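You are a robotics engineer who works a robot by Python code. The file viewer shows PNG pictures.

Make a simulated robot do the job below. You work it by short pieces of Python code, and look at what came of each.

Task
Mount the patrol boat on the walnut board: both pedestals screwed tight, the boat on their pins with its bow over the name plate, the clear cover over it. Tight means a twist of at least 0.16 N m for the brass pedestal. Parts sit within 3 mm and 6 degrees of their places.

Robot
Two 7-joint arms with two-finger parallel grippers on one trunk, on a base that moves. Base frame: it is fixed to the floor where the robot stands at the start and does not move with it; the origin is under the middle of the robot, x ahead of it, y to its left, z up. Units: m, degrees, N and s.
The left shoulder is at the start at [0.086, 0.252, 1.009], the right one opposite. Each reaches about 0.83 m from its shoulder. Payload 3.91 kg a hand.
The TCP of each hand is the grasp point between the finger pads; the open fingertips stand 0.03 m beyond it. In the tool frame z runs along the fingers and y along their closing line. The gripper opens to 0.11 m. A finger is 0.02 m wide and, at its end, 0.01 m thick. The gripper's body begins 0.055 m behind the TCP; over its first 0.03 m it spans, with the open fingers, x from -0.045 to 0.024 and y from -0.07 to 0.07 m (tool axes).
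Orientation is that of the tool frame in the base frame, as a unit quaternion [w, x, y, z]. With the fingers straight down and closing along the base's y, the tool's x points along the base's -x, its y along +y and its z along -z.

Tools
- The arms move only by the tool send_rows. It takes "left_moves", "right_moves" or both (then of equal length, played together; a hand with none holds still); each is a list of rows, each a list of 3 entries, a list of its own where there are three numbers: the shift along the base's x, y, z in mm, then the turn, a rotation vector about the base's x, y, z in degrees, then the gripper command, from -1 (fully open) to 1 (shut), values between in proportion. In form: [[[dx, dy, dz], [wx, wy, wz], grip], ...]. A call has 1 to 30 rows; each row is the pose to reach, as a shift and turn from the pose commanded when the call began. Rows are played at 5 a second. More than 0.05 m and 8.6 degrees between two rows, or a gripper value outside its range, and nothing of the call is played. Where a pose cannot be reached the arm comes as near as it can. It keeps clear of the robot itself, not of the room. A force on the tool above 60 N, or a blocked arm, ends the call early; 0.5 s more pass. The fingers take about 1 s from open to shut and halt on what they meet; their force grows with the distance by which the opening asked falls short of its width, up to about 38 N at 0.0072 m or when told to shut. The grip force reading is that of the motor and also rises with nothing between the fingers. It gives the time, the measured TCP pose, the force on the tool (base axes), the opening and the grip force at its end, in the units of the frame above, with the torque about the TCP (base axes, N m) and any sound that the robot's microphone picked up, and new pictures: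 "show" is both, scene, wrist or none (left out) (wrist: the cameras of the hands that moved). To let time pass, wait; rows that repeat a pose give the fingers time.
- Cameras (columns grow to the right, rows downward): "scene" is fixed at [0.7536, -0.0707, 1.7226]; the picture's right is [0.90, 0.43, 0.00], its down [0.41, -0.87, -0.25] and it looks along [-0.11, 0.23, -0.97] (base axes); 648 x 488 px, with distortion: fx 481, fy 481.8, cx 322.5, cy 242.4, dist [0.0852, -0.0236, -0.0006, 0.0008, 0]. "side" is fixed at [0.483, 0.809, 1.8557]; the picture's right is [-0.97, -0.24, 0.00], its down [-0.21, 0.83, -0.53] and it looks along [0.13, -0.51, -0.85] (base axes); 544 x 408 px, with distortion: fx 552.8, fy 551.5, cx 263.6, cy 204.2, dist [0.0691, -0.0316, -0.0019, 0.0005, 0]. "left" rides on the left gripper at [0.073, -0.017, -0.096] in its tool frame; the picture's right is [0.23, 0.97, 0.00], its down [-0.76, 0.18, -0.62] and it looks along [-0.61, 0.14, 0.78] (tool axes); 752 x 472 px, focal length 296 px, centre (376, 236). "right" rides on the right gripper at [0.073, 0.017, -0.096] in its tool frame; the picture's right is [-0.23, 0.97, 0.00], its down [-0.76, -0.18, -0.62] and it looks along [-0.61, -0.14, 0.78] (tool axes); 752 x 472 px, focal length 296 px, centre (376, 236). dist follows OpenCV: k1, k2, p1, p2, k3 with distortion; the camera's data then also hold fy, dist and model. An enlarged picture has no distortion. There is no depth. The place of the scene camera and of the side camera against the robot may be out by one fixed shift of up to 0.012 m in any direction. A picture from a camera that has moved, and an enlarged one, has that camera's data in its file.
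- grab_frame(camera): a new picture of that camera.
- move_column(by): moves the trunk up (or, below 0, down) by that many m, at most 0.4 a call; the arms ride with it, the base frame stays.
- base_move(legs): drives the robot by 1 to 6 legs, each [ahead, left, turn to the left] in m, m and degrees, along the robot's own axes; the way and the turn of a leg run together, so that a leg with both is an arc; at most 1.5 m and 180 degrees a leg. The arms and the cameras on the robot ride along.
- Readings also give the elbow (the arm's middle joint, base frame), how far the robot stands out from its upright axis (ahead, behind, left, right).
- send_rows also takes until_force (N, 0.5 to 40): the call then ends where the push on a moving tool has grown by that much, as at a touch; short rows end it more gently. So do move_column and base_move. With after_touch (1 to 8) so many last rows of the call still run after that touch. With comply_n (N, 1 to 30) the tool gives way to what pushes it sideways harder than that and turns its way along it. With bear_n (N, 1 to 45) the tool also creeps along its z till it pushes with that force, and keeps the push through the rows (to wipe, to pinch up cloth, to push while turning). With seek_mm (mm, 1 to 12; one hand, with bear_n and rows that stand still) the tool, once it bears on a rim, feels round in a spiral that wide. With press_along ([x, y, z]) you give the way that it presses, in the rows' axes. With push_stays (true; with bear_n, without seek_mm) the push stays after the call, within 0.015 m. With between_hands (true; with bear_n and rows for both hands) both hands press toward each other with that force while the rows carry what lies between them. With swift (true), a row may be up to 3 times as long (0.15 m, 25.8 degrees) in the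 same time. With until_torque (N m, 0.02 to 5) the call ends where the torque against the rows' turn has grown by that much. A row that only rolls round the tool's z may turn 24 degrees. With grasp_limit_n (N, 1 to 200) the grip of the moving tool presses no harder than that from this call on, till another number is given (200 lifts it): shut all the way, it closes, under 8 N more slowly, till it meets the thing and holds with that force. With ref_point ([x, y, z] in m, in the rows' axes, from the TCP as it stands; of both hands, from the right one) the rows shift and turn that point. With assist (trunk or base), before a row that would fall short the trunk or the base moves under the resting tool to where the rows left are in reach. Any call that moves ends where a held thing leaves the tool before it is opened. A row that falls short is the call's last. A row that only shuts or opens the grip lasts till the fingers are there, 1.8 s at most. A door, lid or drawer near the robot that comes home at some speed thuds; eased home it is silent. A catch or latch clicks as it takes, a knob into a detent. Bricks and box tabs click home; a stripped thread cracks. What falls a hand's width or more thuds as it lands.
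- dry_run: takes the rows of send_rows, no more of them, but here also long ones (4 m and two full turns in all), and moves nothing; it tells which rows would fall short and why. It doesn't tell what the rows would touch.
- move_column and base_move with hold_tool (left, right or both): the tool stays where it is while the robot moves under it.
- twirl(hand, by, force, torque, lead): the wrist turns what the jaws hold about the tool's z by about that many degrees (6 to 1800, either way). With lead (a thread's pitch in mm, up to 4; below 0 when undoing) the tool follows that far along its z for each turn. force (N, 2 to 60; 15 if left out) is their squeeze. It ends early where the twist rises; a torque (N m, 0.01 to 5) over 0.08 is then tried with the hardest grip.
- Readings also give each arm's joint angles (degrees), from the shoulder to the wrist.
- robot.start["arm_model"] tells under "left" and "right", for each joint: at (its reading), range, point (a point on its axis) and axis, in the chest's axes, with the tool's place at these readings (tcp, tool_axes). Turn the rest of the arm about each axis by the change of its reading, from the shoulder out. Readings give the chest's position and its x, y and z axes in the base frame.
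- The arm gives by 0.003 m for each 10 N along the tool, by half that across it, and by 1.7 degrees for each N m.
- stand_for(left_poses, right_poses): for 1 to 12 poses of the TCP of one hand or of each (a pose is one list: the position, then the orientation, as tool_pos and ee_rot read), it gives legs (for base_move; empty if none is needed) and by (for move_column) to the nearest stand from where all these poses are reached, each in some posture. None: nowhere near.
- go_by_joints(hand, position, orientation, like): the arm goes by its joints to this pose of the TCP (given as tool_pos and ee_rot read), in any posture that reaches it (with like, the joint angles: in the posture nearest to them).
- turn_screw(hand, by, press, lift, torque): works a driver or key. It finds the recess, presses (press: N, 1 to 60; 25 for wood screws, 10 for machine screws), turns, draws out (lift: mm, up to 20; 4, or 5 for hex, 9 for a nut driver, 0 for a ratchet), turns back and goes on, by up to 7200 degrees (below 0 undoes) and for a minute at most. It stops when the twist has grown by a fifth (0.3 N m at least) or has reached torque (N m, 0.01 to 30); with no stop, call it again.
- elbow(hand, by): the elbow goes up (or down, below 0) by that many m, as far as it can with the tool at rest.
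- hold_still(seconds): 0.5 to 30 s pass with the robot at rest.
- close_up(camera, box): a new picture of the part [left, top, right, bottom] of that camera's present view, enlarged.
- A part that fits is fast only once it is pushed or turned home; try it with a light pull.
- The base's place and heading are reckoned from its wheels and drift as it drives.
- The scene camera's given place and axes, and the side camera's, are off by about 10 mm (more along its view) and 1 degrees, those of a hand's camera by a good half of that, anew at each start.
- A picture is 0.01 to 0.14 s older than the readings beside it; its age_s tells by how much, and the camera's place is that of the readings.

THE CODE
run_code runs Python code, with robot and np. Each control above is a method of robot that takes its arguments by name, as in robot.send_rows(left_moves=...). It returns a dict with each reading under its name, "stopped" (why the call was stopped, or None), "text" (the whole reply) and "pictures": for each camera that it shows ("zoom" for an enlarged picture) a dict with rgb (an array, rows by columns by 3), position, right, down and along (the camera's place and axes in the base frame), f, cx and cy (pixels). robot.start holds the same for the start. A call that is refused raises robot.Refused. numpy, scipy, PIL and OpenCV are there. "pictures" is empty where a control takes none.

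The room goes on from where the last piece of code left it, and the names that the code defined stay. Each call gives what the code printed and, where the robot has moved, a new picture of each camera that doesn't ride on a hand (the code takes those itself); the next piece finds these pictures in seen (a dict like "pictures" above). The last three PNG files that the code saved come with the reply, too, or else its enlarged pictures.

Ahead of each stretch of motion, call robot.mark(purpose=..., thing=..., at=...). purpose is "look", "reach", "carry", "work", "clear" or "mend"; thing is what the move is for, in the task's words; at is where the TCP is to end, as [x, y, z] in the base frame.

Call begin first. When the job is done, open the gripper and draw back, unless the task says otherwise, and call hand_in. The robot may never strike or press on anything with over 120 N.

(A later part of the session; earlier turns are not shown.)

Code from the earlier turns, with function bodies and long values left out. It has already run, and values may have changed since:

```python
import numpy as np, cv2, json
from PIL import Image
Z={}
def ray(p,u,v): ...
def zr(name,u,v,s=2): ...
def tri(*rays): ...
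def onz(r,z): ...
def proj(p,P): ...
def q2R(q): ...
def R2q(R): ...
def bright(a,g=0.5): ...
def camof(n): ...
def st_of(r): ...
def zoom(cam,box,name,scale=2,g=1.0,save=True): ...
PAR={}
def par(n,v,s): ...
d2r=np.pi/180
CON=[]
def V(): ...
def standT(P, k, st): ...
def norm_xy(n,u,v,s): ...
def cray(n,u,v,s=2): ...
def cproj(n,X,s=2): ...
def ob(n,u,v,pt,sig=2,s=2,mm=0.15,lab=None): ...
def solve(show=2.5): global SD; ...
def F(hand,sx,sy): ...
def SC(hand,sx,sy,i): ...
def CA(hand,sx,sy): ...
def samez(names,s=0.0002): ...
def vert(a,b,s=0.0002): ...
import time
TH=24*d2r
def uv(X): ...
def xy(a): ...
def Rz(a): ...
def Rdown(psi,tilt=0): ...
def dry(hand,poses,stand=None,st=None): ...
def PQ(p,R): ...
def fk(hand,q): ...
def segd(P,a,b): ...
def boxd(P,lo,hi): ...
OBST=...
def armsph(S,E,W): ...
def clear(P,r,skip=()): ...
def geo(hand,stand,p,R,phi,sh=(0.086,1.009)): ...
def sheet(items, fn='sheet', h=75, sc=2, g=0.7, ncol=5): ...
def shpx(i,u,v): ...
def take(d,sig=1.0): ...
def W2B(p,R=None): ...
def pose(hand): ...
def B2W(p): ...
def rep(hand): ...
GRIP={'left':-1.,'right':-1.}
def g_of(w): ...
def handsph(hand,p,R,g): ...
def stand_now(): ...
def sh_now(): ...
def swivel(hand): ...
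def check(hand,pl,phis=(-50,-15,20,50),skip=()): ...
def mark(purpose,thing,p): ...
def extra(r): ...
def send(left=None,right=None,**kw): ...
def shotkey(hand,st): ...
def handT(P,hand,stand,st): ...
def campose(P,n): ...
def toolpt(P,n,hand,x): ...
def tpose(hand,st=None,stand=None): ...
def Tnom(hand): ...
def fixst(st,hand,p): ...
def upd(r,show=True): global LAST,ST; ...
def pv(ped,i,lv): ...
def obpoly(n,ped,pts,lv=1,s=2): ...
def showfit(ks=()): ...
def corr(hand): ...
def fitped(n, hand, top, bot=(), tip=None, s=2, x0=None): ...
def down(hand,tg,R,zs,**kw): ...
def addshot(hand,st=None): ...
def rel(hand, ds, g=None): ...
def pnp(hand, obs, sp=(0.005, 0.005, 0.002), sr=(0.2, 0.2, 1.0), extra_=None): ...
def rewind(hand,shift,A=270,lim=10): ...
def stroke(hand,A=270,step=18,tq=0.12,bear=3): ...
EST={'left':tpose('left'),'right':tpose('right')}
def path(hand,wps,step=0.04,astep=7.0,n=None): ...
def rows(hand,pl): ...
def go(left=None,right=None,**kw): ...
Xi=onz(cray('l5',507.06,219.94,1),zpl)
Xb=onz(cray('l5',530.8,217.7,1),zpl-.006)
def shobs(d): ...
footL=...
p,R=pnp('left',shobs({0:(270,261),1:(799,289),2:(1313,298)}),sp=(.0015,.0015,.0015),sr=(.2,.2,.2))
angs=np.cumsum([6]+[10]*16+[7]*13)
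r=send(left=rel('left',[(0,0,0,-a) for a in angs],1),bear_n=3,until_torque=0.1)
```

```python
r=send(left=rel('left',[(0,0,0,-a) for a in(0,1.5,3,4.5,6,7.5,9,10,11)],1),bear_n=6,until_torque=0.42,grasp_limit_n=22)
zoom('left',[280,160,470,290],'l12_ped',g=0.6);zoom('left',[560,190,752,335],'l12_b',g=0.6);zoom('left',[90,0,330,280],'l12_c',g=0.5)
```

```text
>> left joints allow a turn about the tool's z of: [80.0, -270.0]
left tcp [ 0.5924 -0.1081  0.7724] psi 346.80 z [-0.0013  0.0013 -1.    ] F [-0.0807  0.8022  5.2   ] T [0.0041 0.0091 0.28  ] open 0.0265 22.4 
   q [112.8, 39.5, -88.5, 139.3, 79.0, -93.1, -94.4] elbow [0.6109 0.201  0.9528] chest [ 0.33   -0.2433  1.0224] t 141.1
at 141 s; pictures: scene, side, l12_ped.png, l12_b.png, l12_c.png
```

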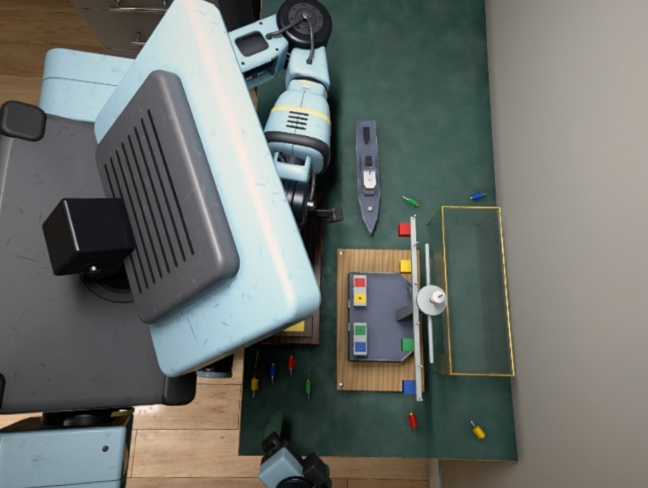

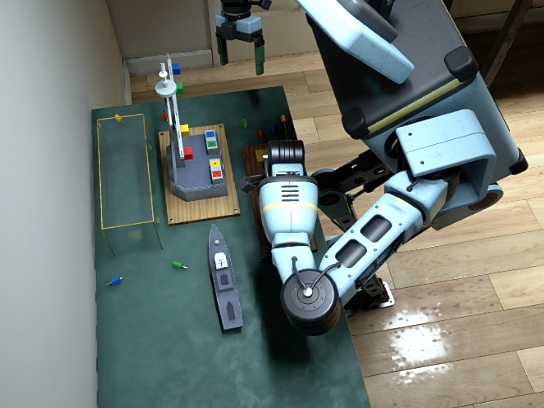

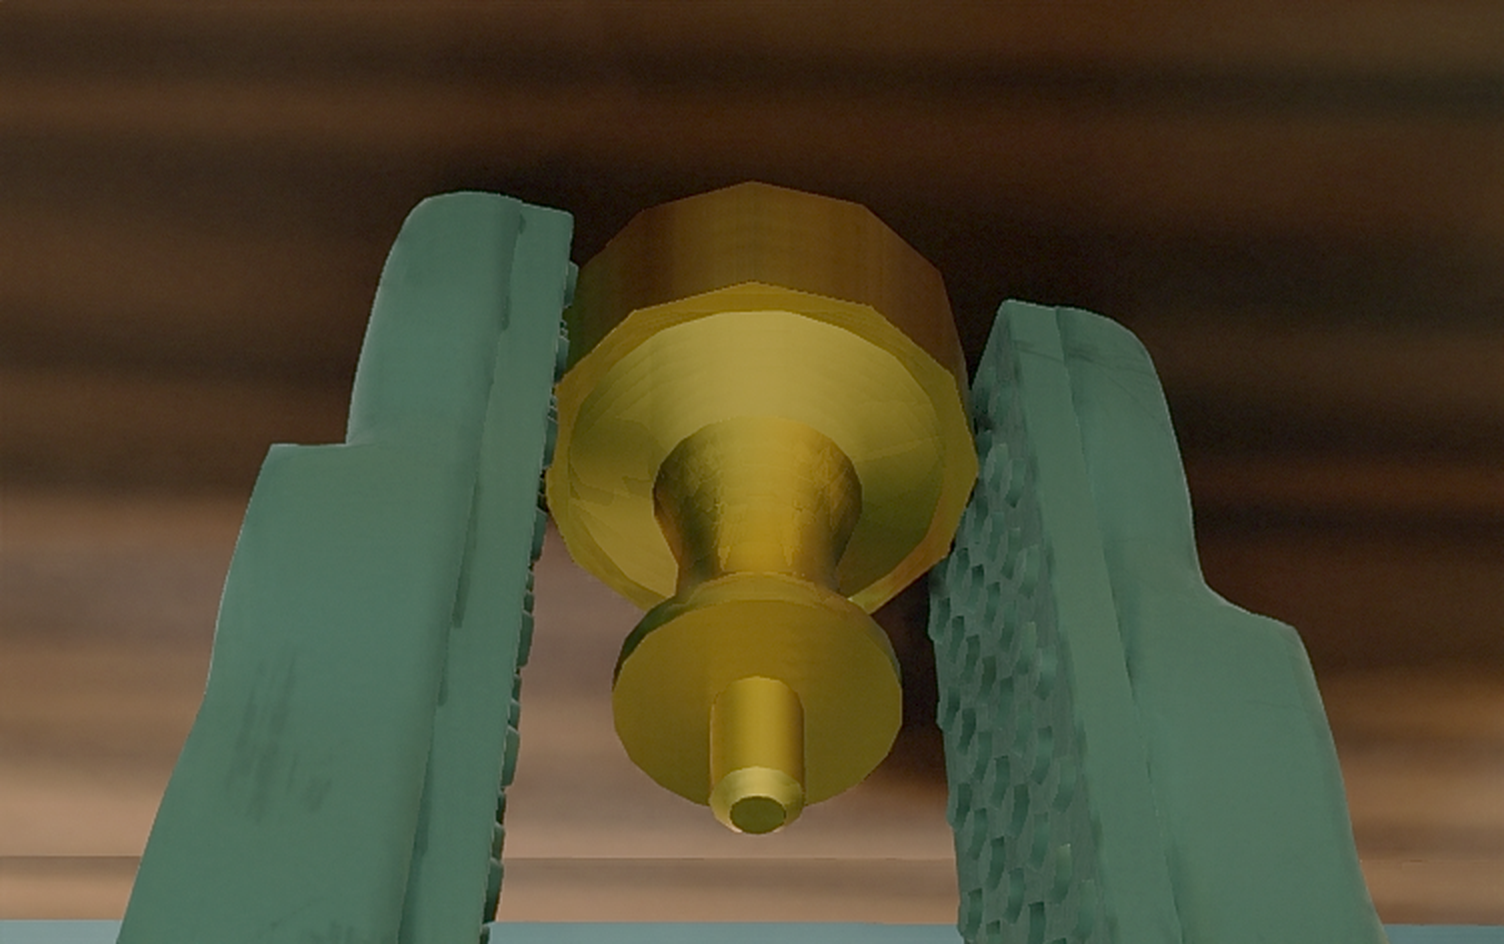

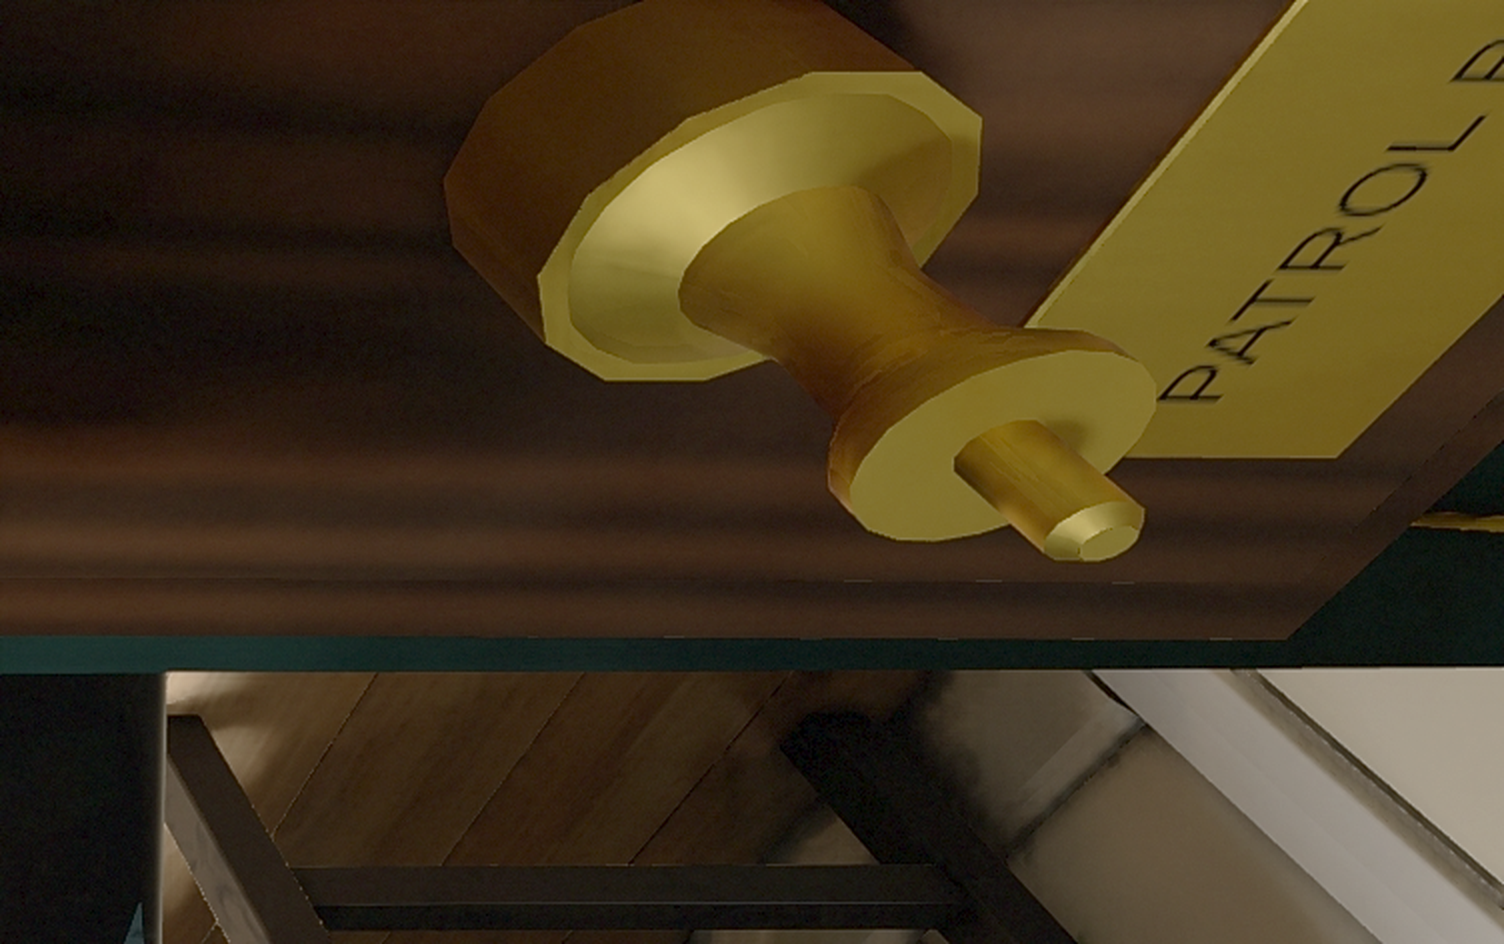

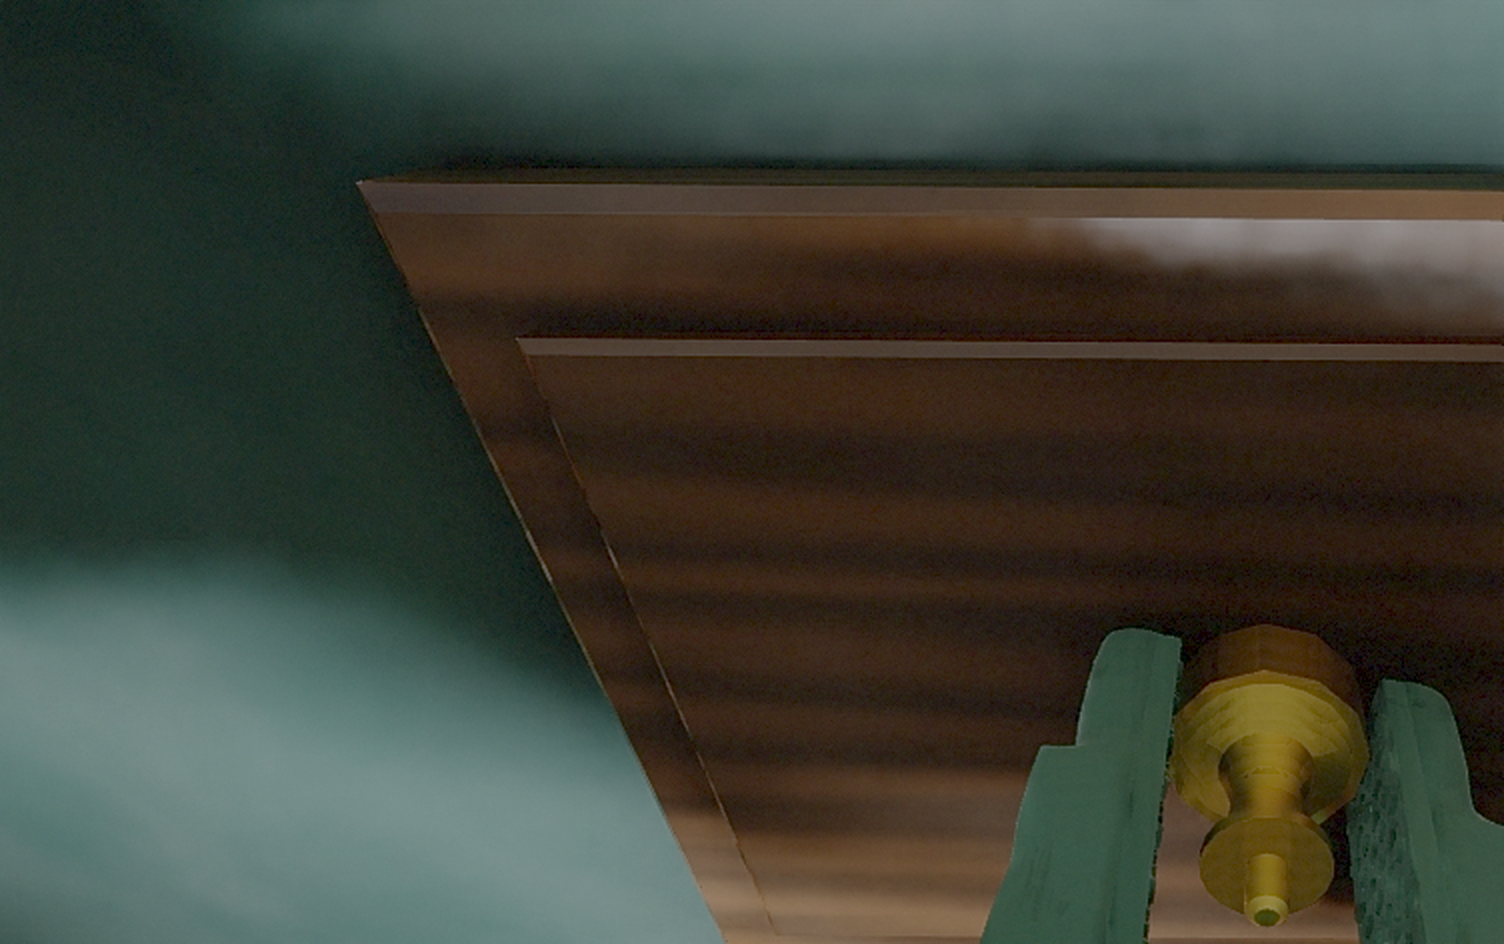

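```python
def multi(specs,fn,g=0.8):
    ims=[]
    for cam,box,n in specs: ims.append(Image.fromarray(bright(zoom(cam,box,n,save=False)['rgb'],g)))
    return ims
zoom('scene',[314,112,422,193],'s_bt1',g=0.8);zoom('scene',[314,160,422,241],'s_bt2',g=0.8)
zoom('side',[184,270,275,338],'d_bt1',g=0.8)
```

```text
at 141 s; pictures: s_bt1.png, s_bt2.png, d_bt1.png
```

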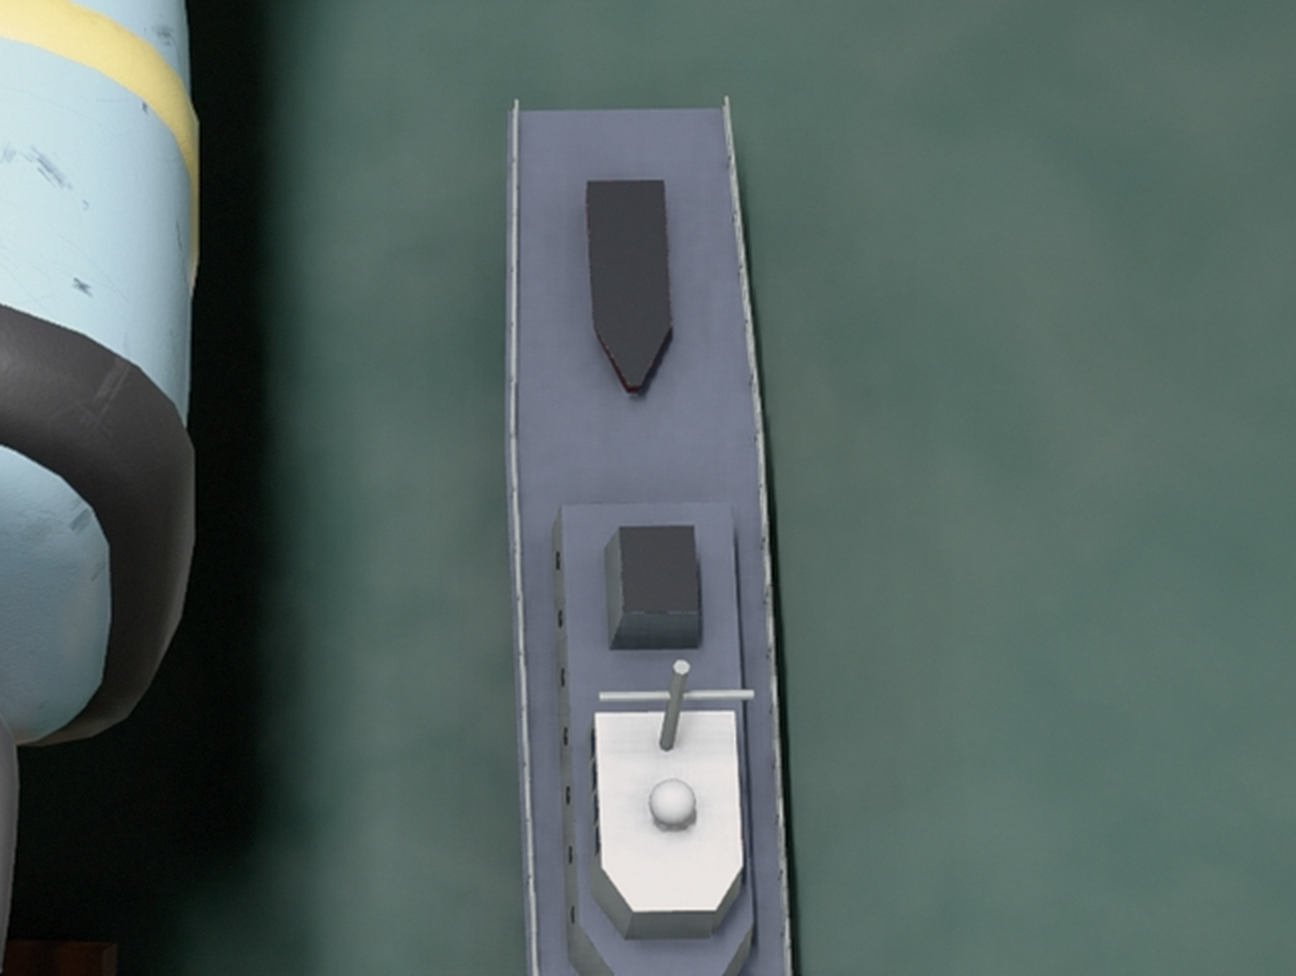

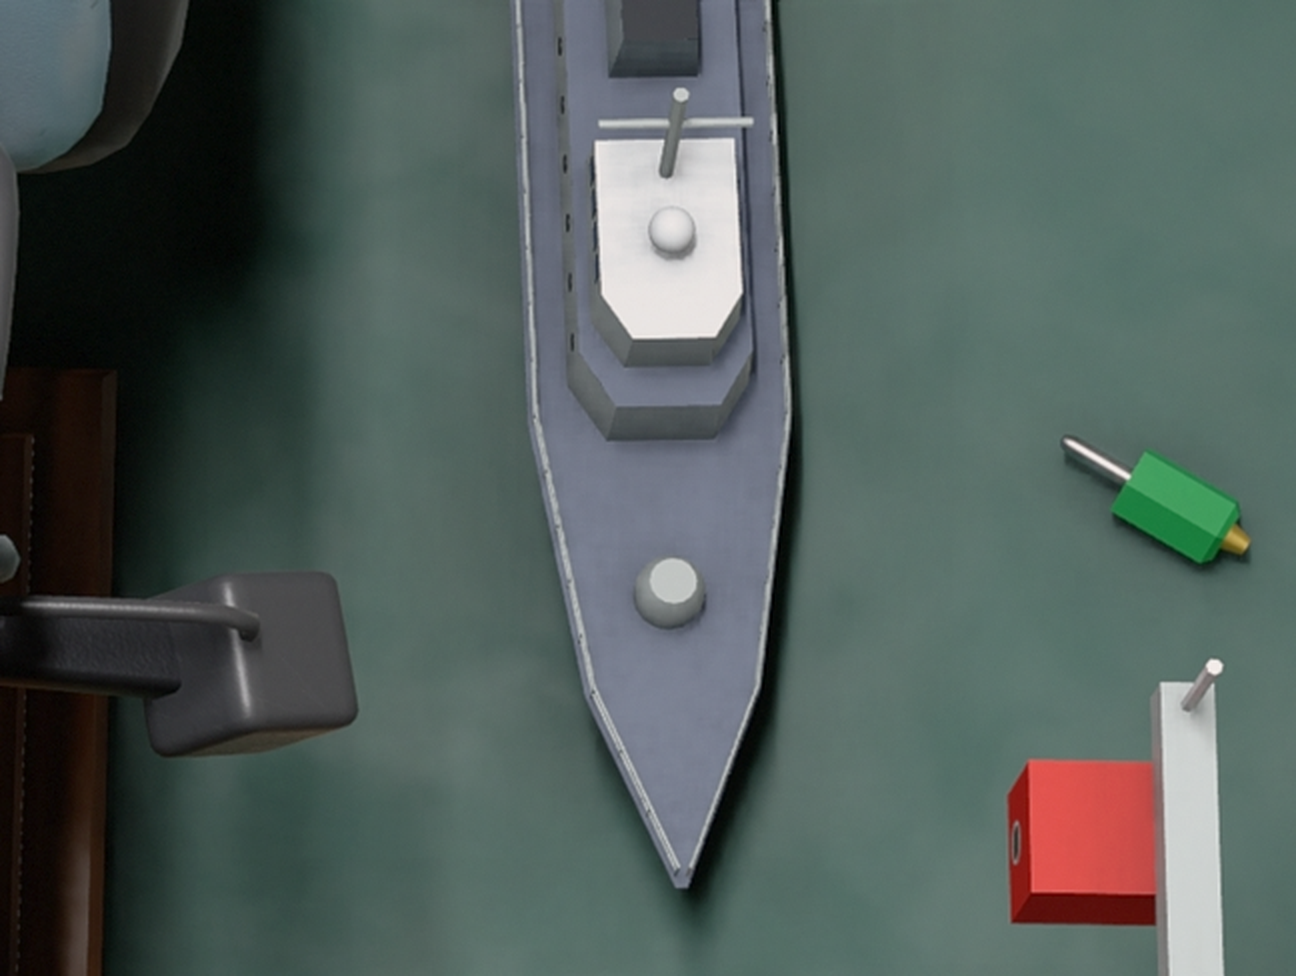

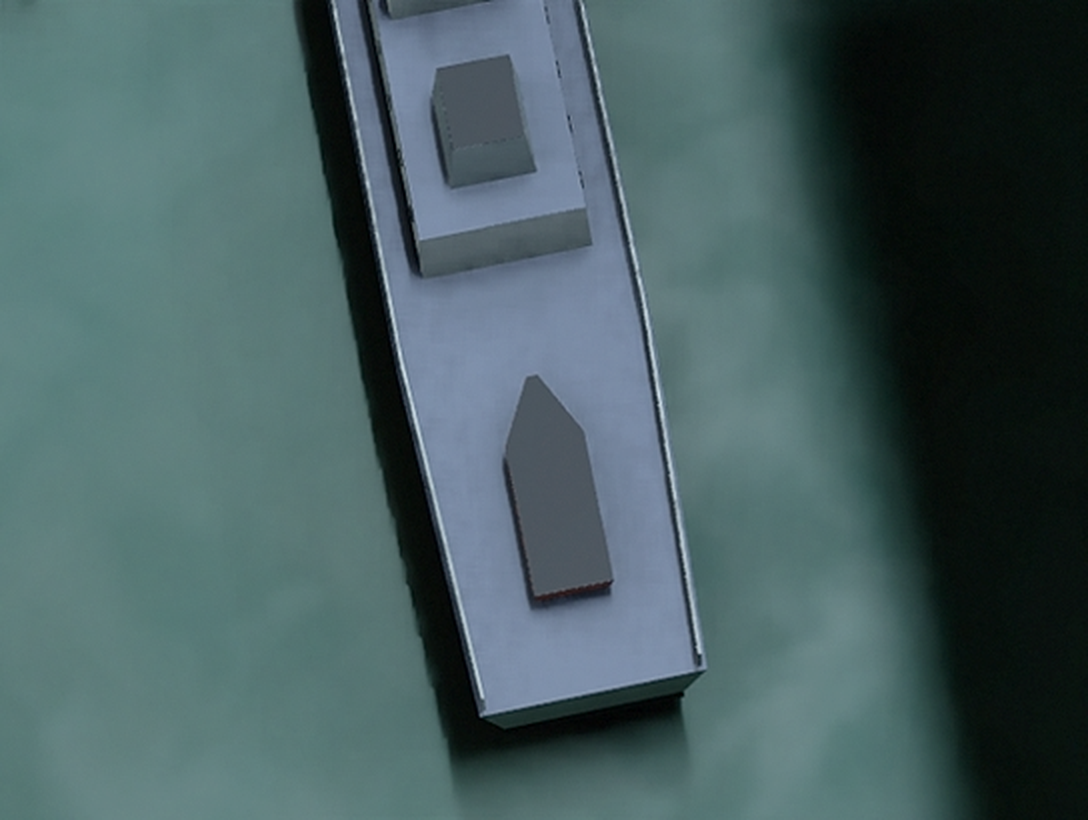

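```python
zoom('side',[175,220,266,288],'d_bt2',g=0.8);zoom('right',[430,40,680,220],'r21',g=0.6)
```

```text
at 141 s; pictures: d_bt2.png, r21.png
```

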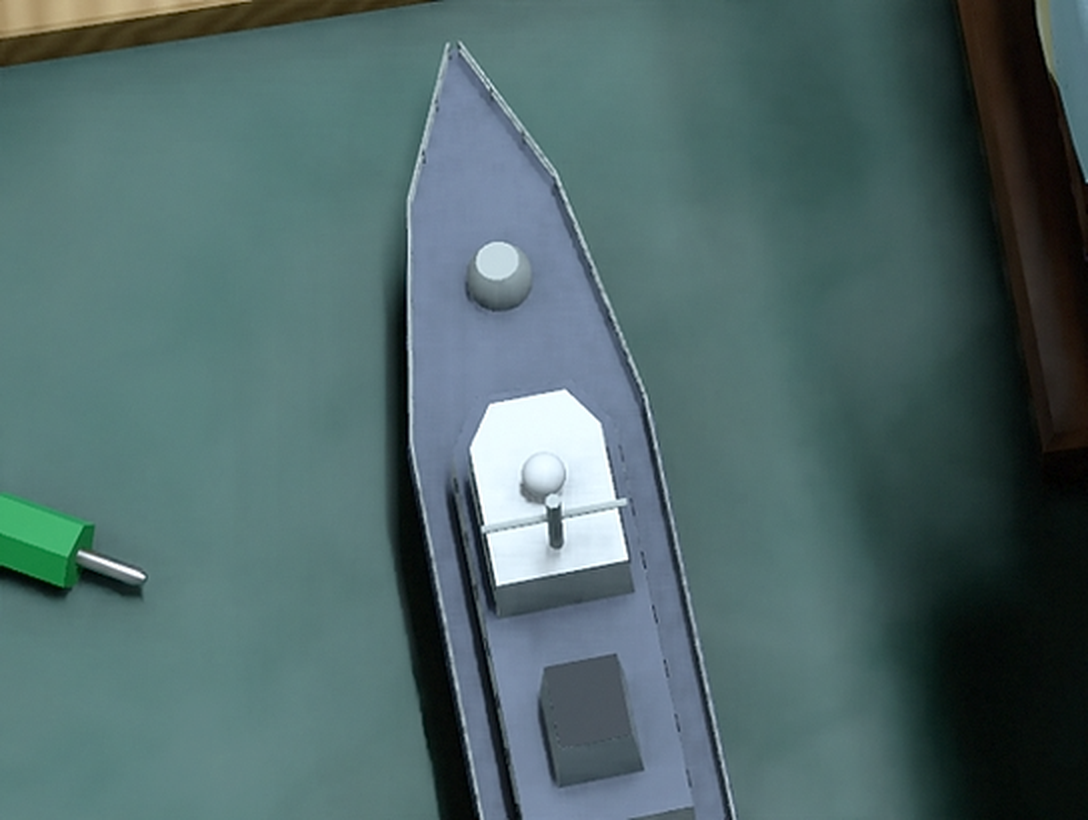

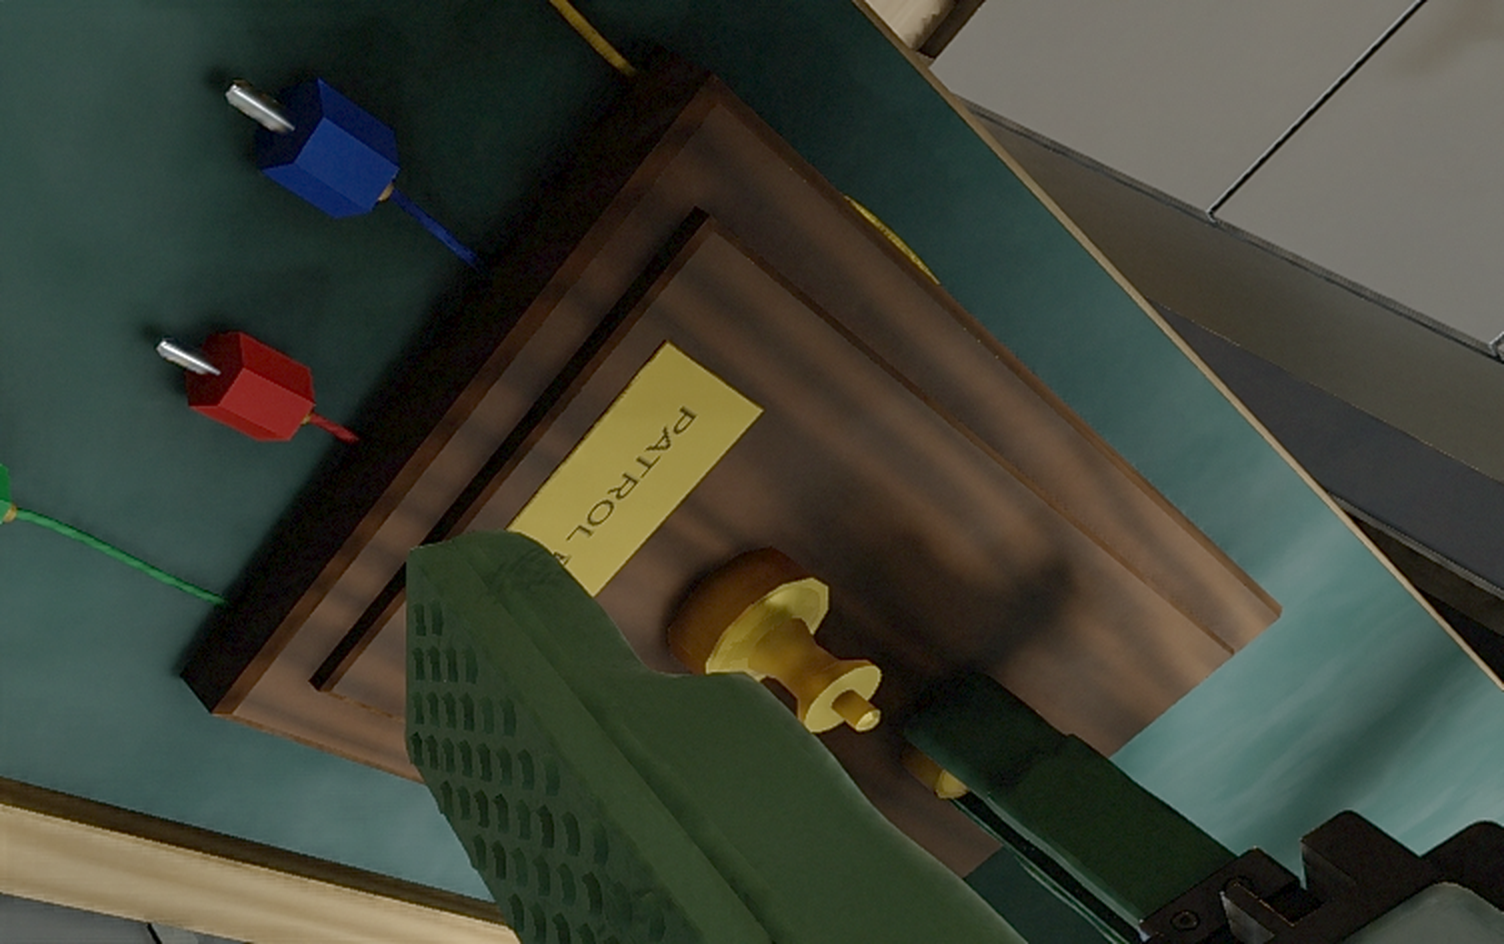

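```python
def T2(q,L):
    c,s=np.cos(q[2]),np.sin(q[2]);return np.array([q[0]+c*L[0]-s*L[1],q[1]+s*L[0]+c*L[1],L[2]])
par('boat',[*xy((.7505,.0225,0))[:2],TH+.03],[1,1,1])
for k,v in dict(st=(.02,.127,.749),bw=(.001,-.127,.749),ra=(.012,.003,.775),rf=(.007,-.035,.775),fa=(.007,.04,.773),ff=(.007,.02,.773),da=(.007,.11,.753),ha=(.015,.045,.762),kn=(.023,-.045,.749)).items(): par('B'+k,v,.05)
def BT(k,s,pose='boat'): return lambda P,n: T2(P[pose],P['B'+k]*[s,1,1])
CON.append(lambda P:np.array([P['Bst'][1]+P['Bbw'][1],P['Bst'][2]-P['Bbw'][2],P['Bst'][2]-P['Bkn'][2]])/1e-4)
for k,s,L in [('st',-1,[('s_bt1',509,111),('d_bt1',707,669),('l1_boat',1421,493),('l0_boat',1227,177)]),('st',1,[('d_bt1',479,715)]),
 ('bw',0,[('s_bt2',683,888),('r1_boat',297,710)]),
 ('ra',-1,[('s_bt2',594,141),('d_bt2',629,558),('l1_boat',728,470)]),('ra',1,[('s_bt2',734,138),('d_bt2',495,585),('l1_boat',719,590)]),
 ('rf',-1,[('s_bt2',633,338),('d_bt2',566,390),('l1_boat',519,459),('r1_boat',1271,510)]),('rf',1,[('s_bt2',716,337),('d_bt2',489,405),('l1_boat',518,531),('r1_boat',1221,634)]),
 ('fa',-1,[('s_bt1',620,527),('d_bt1',525,133),('l1_boat',917,535)]),('fa',1,[('s_bt1',694,526),('d_bt1',453,148),('l1_boat',908,598)]),
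 ('ff',-1,[('d_bt1',509,55),('l1_boat',826,520),('s_bt1',623,613)]),('ff',1,[('d_bt1',437,69),('l1_boat',820,582),('s_bt1',698,611)]),
 ('da',-1,[('s_bt1',588,181),('d_bt1',612,579),('l1_boat',1320,552)]),('da',1,[('s_bt1',664,180),('d_bt1',534,595),('l1_boat',1303,617)]),
 ('ha',-1,[('d_bt1',586,207),('s_bt1',561,507),('l1_boat',985,471)]),('ha',1,[('d_bt1',419,240),('s_bt1',732,503),('l1_boat',961,613)]),
 ('kn',-1,[('s_bt2',528,428),('l1_boat',519,308),('r1_boat',1090,337)])]:
    for n,u,v in L: ob(n,u,v,BT(k,s),lab='B'+k,sig=4 if k=='kn' else 2,mm=.05)
for n,u,v,k in[('s_bt2',673,581,'gun'),('d_bt2',497,261,'gun'),('s_bt2',672,229,'dome'),('d_bt2',543,473,'dome'),('s_bt2',681,95,'mast')]: ob(n,u,v,k)
c0=(V()['studA']+V()['studB'])/2
par('board0',[c0[0],c0[1],TH-.01],1);par('board2',[c0[0],c0[1],TH-.01],1)
for k,v in dict(pin=(0,.06,.7825),pa=(.032,-.1,.741),pb=(.032,-.136,.741),it=(.0475,.144,.7405),io=(.049,.146,.739),ib=(.049,.146,.7345),bt=(.062,.158,.7345)).items(): par('D'+k,v,.05)
def BD(k,sx,sy=1,pose='board2'): return lambda P,n: T2(P[pose],P['D'+k]*[sx,sy,1])
CON.append(lambda P:np.concatenate([BD('pa',-1,1,'board0')(P,0)-P['pl1'],BD('pa',1,1,'board0')(P,0)-P['pl2'],BD('pb',1,1,'board0')(P,0)-P['pl3'],BD('pb',-1,1,'board0')(P,0)-P['pl4'],
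   (BD('pin',0,1,'board0')(P,0)-P['studA'])[:2],(BD('pin',0,-1,'board0')(P,0)-P['studB'])[:2],(P['Dio']-P['Dib'])[:2],[P['Dib'][2]-P['Dbt'][2],P['Dpin'][2]-P['Dit'][2]-(P['ped2tip'][2]-P['ped2disc'][2]-P['pedg'][2]),(P['Dio']-P['Dit'])@[1,-1,0],(P['Dio']-P['Dit'])@[1,0,1]]])/1e-4)
for n,u,v,a in[('l12_ped',757,815,('pin',0,1)),('l12_b',1108,543,('pin',0,-1)),('r21',871,721,('pin',0,-1)),('r21',667,343,('pb',-1)),('r21',764,410,('pa',-1)),('l12_b',1338,458,('pb',-1)),
 ('l12_c',529,355,('it',1,1)),('l12_c',775,936,('it',-1,1)),('r21',715,229,('it',-1,-1)),('r21',332,692,('it',1,-1)),('l12_c',515,338,('io',1,1)),('r21',711,215,('io',-1,-1)),('r21',322,692,('io',1,-1)),
 ('r21',697,205,('ib',-1,-1)),('r21',309,680,('ib',1,-1)),('l12_c',380,212,('bt',1,1)),('l12_b',1287,640,('bt',-1,-1)),('r21',722,101,('bt',-1,-1)),('r21',232,716,('bt',1,-1)),('s_bt2',33,433,('io',1,1))]:
    ob(n,u,v,BD(*a),lab='D'+a[0],mm=.05,sig=2.5)
for n,u,v,a in[('r0_b',942,366,('it',-1,-1)),('r0_b',929,355,('ib',-1,-1)),('l0_board',1207,276,('it',-1,1)),('l0_board',1216,262,('ib',-1,1)),('l0_board',1343,595,('it',1,1)),('l0_board',1245,206,('bt',-1,1)),('l0_board',1408,619,('bt',1,1))]:
    ob(n,u,v,BD(*a,pose='board0'),lab='D0'+a[0],mm=.05,sig=2.5)
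kL=addshot('left');kR=addshot('right')
sheet([('right',k) for k in('sc3','k_b','k_r','sc4')],h=75,ncol=4)
```

```text
at 141 s; pictures: sheet.png
```

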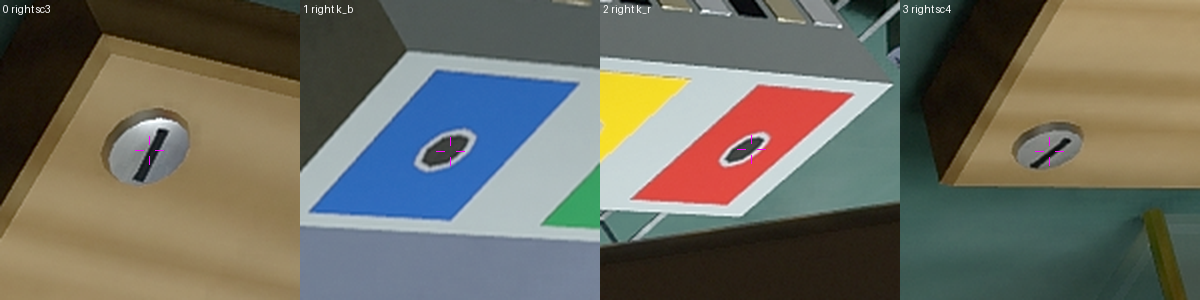

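```python
take({0:(149,151),1:(445,150),2:(744,150),3:(1050,150)})
t0=time.time();solve(2);print(time.time()-t0)
def showpose(k): q=V()[k];print(k,uv([q[0],q[1],0])[:2],'yaw',(q[2]-TH)/d2r,SD[k])
for k in('boat','board0','board2'): showpose(k)
for k in PAR:
    if k[0] in 'BD':print(k,V()[k],SD[k])
def inboat(X): q=V()['boat'];return Rz(-q[2]/d2r)@(X-[q[0],q[1],0])
for k in('gun','dome','mast'):print(k,inboat(V()[k]))
print('table',V()['ped1disc'][2]+V()['pedg'][2],V()['c1b'][2])
for a,b in[(('d_bt1',681,692),('l0_boat',1210,144)),(('d_bt1',683,696),('l0_boat',1208,117))]:
    X,e=tri(cray(*a),cray(*b));print(inboat(X),e)
```

```text
rms 0.3952160914629277 cost 76.9065723300755
8.23370361328125
boat [0.7507 0.0226] yaw 2.2045074637907196 [0.001  0.001  0.0022]
board0 [ 0.5914 -0.1677] yaw -0.33024647427370174 [0.0008 0.0009 0.0021]
board2 [ 0.5919 -0.1671] yaw -0.5927719787919391 [0.0009 0.001  0.0026]
Bst [0.02   0.1266 0.7487] [0.0002 0.0002 0.0008]
Bbw [ 0.001  -0.1266  0.7487] [0.05   0.0002 0.0008]
Bra [ 0.0121 -0.0003  0.7746] [0.0002 0.0002 0.0008]
Brf [ 0.007  -0.0363  0.7744] [0.0001 0.0002 0.0008]
Bfa [0.0064 0.0336 0.7756] [0.0002 0.0002 0.0008]
Bff [0.0064 0.0177 0.7754] [0.0002 0.0002 0.0008]
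Bda [0.0069 0.1095 0.7546] [0.0002 0.0003 0.0009]
Bha [0.015  0.0437 0.7622] [0.0002 0.0002 0.0008]
Bkn [ 0.0233 -0.0425  0.7487] [0.0004 0.0004 0.0008]
Dpin [0.     0.0601 0.7825] [0.05   0.0001 0.0008]
Dpa [ 0.0317 -0.1002  0.7413] [0.0001 0.0002 0.0008]
Dpb [ 0.0317 -0.1357  0.7413] [0.0001 0.0002 0.0008]
Dit [0.0481 0.1452 0.7407] [0.0002 0.0003 0.0008]
Dio [0.0495 0.1465 0.7393] [0.0002 0.0003 0.0008]
Dib [0.0494 0.1465 0.7355] [0.0002 0.0003 0.0008]
Dbt [0.0615 0.1583 0.7355] [0.0002 0.0003 0.0008]
gun [-0.     -0.0743  0.7573]
dome [-0.0001 -0.0183  0.7786]
mast [ 0.     -0.0023  0.7993]
table 0.7194719098418905 0.7190234191911322
[-0.0155  0.1236  0.7308] [3.238823104241064e-05, 3.2388231042274046e-05]
[-0.0165  0.123   0.7227] [0.0014129610801411918, 0.0014129610801410413]
at 141 s; pictures: none, as the robot has not moved
```

```python
q=V()['boat'];nb=np.array([np.cos(q[2]),np.sin(q[2]),0]);cb=np.array([q[0],q[1],0])
def oncl(r,off=0.0): o,d=r;return inboat(o+d*((cb-o)@nb+off)/(d@nb))
print('stem wl',inboat(onz(cray('r1_boat',358,634),.7312)),inboat(onz(cray('r17',1396,523),.7312)),oncl(cray('r17',1396,523),-.001),oncl(cray('r17',1381,582),-.001))
print('wl knuckles',inboat(onz(cray('r1_boat',600,492),.7312)),inboat(onz(cray('r1_boat',990,343),.7312)),inboat(onz(cray('l2',160,300),.7312)),inboat(onz(cray('l2',213,437),.7312)))
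print('bottom',inboat(onz(cray('r1_boat',640,443),.7193)),inboat(onz(cray('l1_boat',403,274),.7193)))
print('deck',inboat(onz(cray('s_bt2',586,693),.7487)),inboat(onz(cray('s_bt2',608,440),.7487)),inboat(onz(cray('d_bt1',592,245),.7487)),inboat(onz(cray('s_bt2',616,407),.7622)),inboat(onz(cray('d_bt1',533,376),.7546)))
a=Image.fromarray(bright(Z['r1_boat']['rgb'],.35)).resize((1504,944),Image.BICUBIC);a.save('a.png')
a=Image.fromarray(bright(Z['l0_boat']['rgb'],.35)).resize((1504,944),Image.BICUBIC);a.save('b.png')
```

```text
stem wl [-0.0011 -0.1094  0.7312] [-0.0014 -0.1105  0.7312] [-0.001  -0.1103  0.731 ] [-0.001  -0.1256  0.7479]
wl knuckles [-0.0124 -0.0824  0.7312] [-0.0191 -0.039   0.7312] [ 0.0188 -0.0377  0.7312] [ 0.0118 -0.0835  0.7312]
bottom [-0.0131 -0.0702  0.7193] [-0.0128 -0.0706  0.7193]
deck [-0.015  -0.0915  0.7487] [-0.0092 -0.0456  0.7487] [-0.0153  0.0451  0.7487] [-0.0091 -0.0442  0.7622] [-0.0002  0.0698  0.7546]
at 141 s; pictures: a.png, b.png
```

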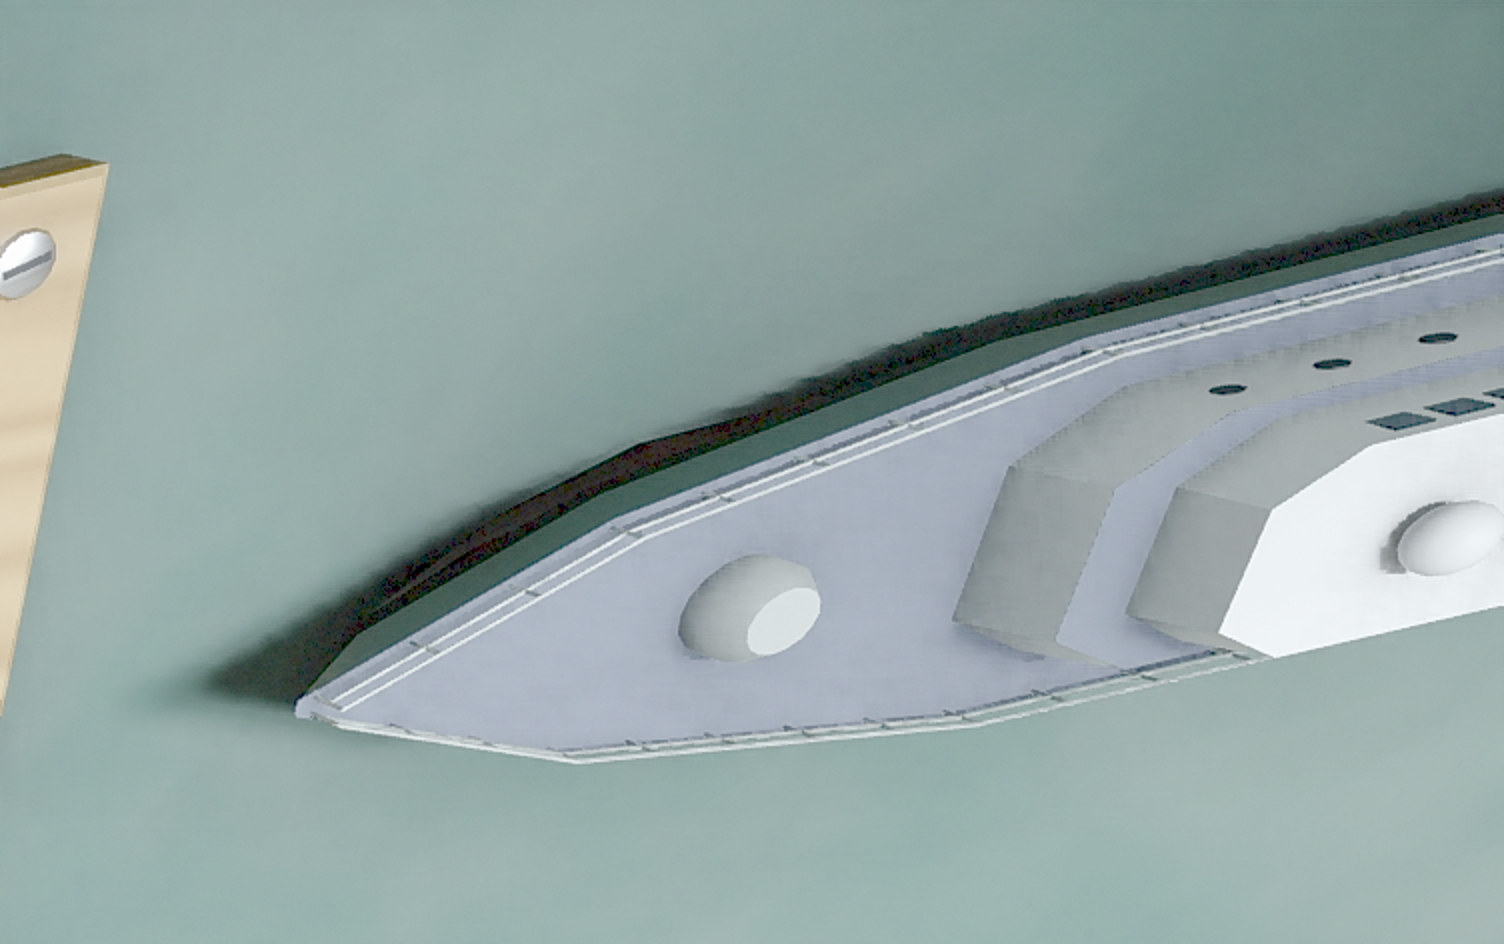

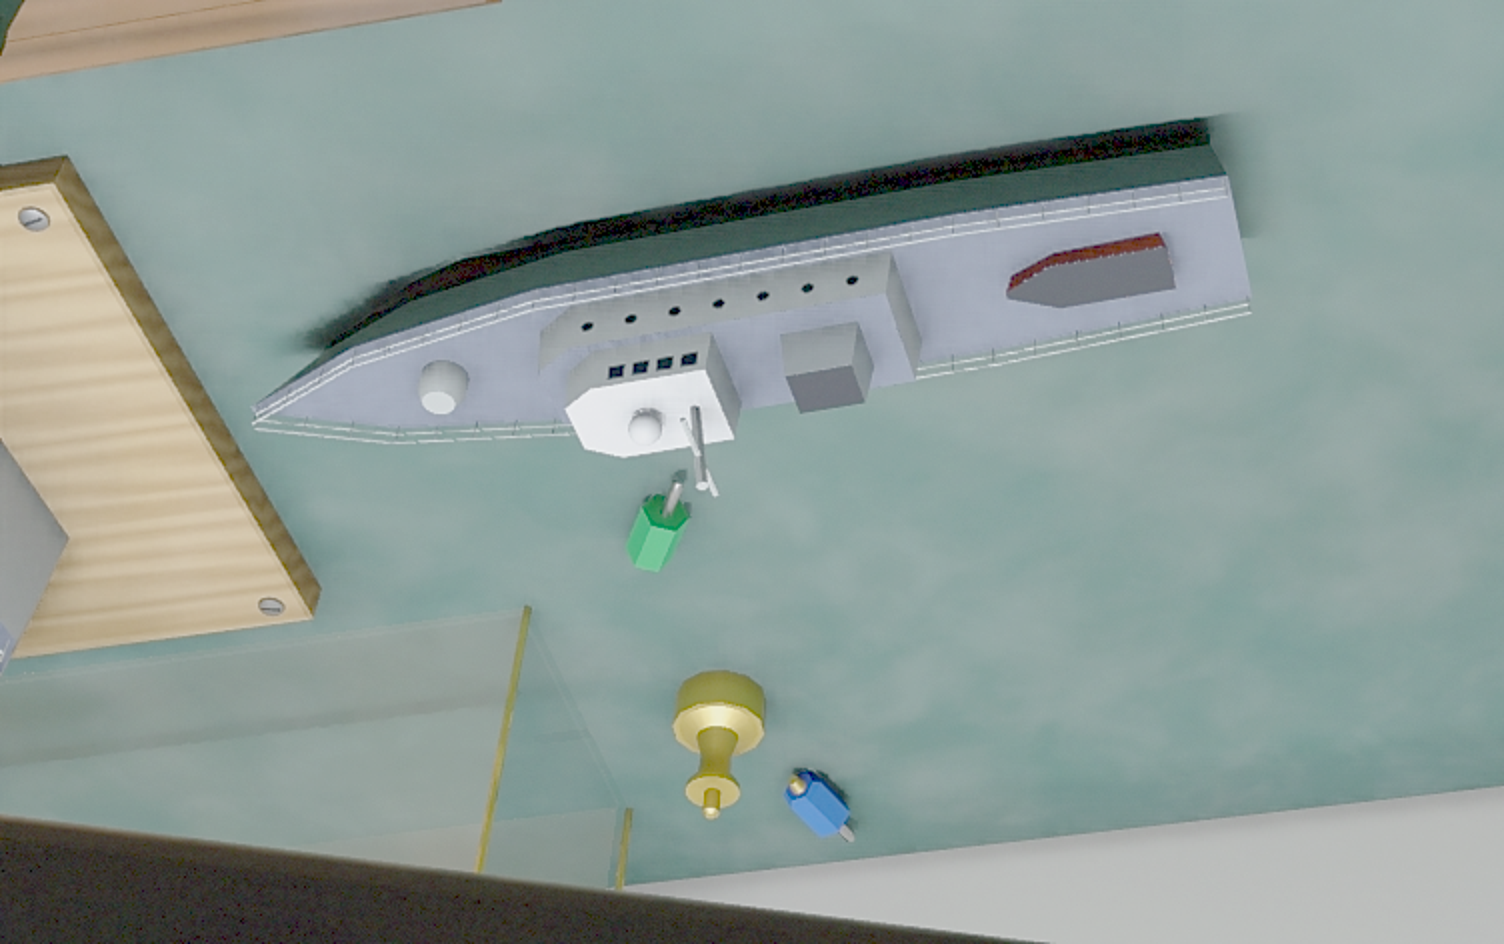

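```python
EST['left']=tpose('left');p,R=EST['left'];print(p)
qb=V()['boat'];cB=uv([qb[0],qb[1],0]);yb=(qb[2]-TH)/d2r;RB=Rdown(90+yb)
gB=np.array([cB[0],cB[1]+.002,0.762])
g=GRIP['left'];GRIP['left']=g_of(.045)
plL=path('left',[(p+[0,0,.025],R,None),(p+[0.004,.004,.058],Rdown(-3),g_of(.06)),((0.66,-0.03,0.85),Rdown(42),g_of(.072)),((0.74,0.02,0.845),Rdown(86),None),(gB+[0,0,.05],RB,None),(gB,None,None)],step=.022,astep=7.5)
GRIP['left']=g
OB2=dict(OBST);OBST['boat']=lambda P:np.minimum(boxd(P,(.727,-.105,.7),(.775,.15,.752)),np.minimum(boxd(P,(.735,-.023,.7),(.766,.067,.777)),boxd(P,(.737,.015,.7),(.765,.025,.80))))
check('left',plL,phis=(-30,0))
```

```text
[ 0.5929 -0.1071  0.7725]
[ 0.5929 -0.1071  0.7797] (0.031, 'table') [(0.065, 'table'), (0.128, 'boxes')]
[ 0.5929 -0.1071  0.7939] (0.045, 'table') [(0.072, 'table'), (0.128, 'boxes')]
[ 0.5943 -0.1058  0.8179] (0.069, 'table') [(0.086, 'table'), (0.129, 'boxes')]
[ 0.5979 -0.102   0.8321] (0.083, 'table') [(0.095, 'table'), (0.129, 'boxes')]
[ 0.6041 -0.0944  0.8377] (0.089, 'table') [(0.099, 'table'), (0.126, 'boxes')]
[ 0.6132 -0.0828  0.8422] (0.093, 'table') [(0.102, 'table'), (0.123, 'boxes')]
[ 0.6241 -0.069   0.8457] (0.097, 'table') [(0.105, 'table'), (0.12, 'boxes')]
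[ 0.6362 -0.0544  0.8481] (0.094, 'boat') [(0.107, 'table'), (0.118, 'boxes')]
[ 0.6487 -0.0407  0.8496] (0.084, 'boat') [(0.109, 'table'), (0.117, 'boxes')]
[ 0.6606 -0.0295  0.85  ] (0.069, 'boat') [(0.111, 'table'), (0.116, 'boxes')]
[ 0.6734 -0.0196  0.8499] (0.054, 'boat') [(0.112, 'table'), (0.115, 'yard')]
[ 0.6879 -0.0097  0.8496] (0.044, 'boat') [(0.112, 'yard'), (0.112, 'yard')]
[ 0.7029 -0.0003  0.8489] (0.032, 'boat') [(0.111, 'yard'), (0.111, 'yard')]
[0.7172 0.0081 0.848 ] (0.023, 'boat') [(0.11, 'yard'), (0.11, 'yard')]
[0.73   0.015  0.8467] (0.017, 'boat') [(0.11, 'yard'), (0.11, 'yard')]
[0.7399 0.02   0.845 ] (0.019, 'boat') [(0.111, 'yard'), (0.111, 'yard')]
[0.7483 0.0236 0.828 ] (0.015, 'boat') [(0.107, 'yard'), (0.107, 'yard')]
[0.7507 0.0246 0.8048] (0.015, 'boat') [(0.099, 'table'), (0.104, 'yard')]
[0.7507 0.0246 0.7837] (0.009, 'boat') [(0.089, 'table'), (0.104, 'yard')]
[0.7507 0.0246 0.7693] (0.006, 'boat') [(0.082, 'table'), (0.103, 'boat')]
[0.7507 0.0246 0.762 ] (0.006, 'boat') [(0.078, 'table'), (0.096, 'boat')]
every row is in reach
at 141 s; pictures: scene, side
```

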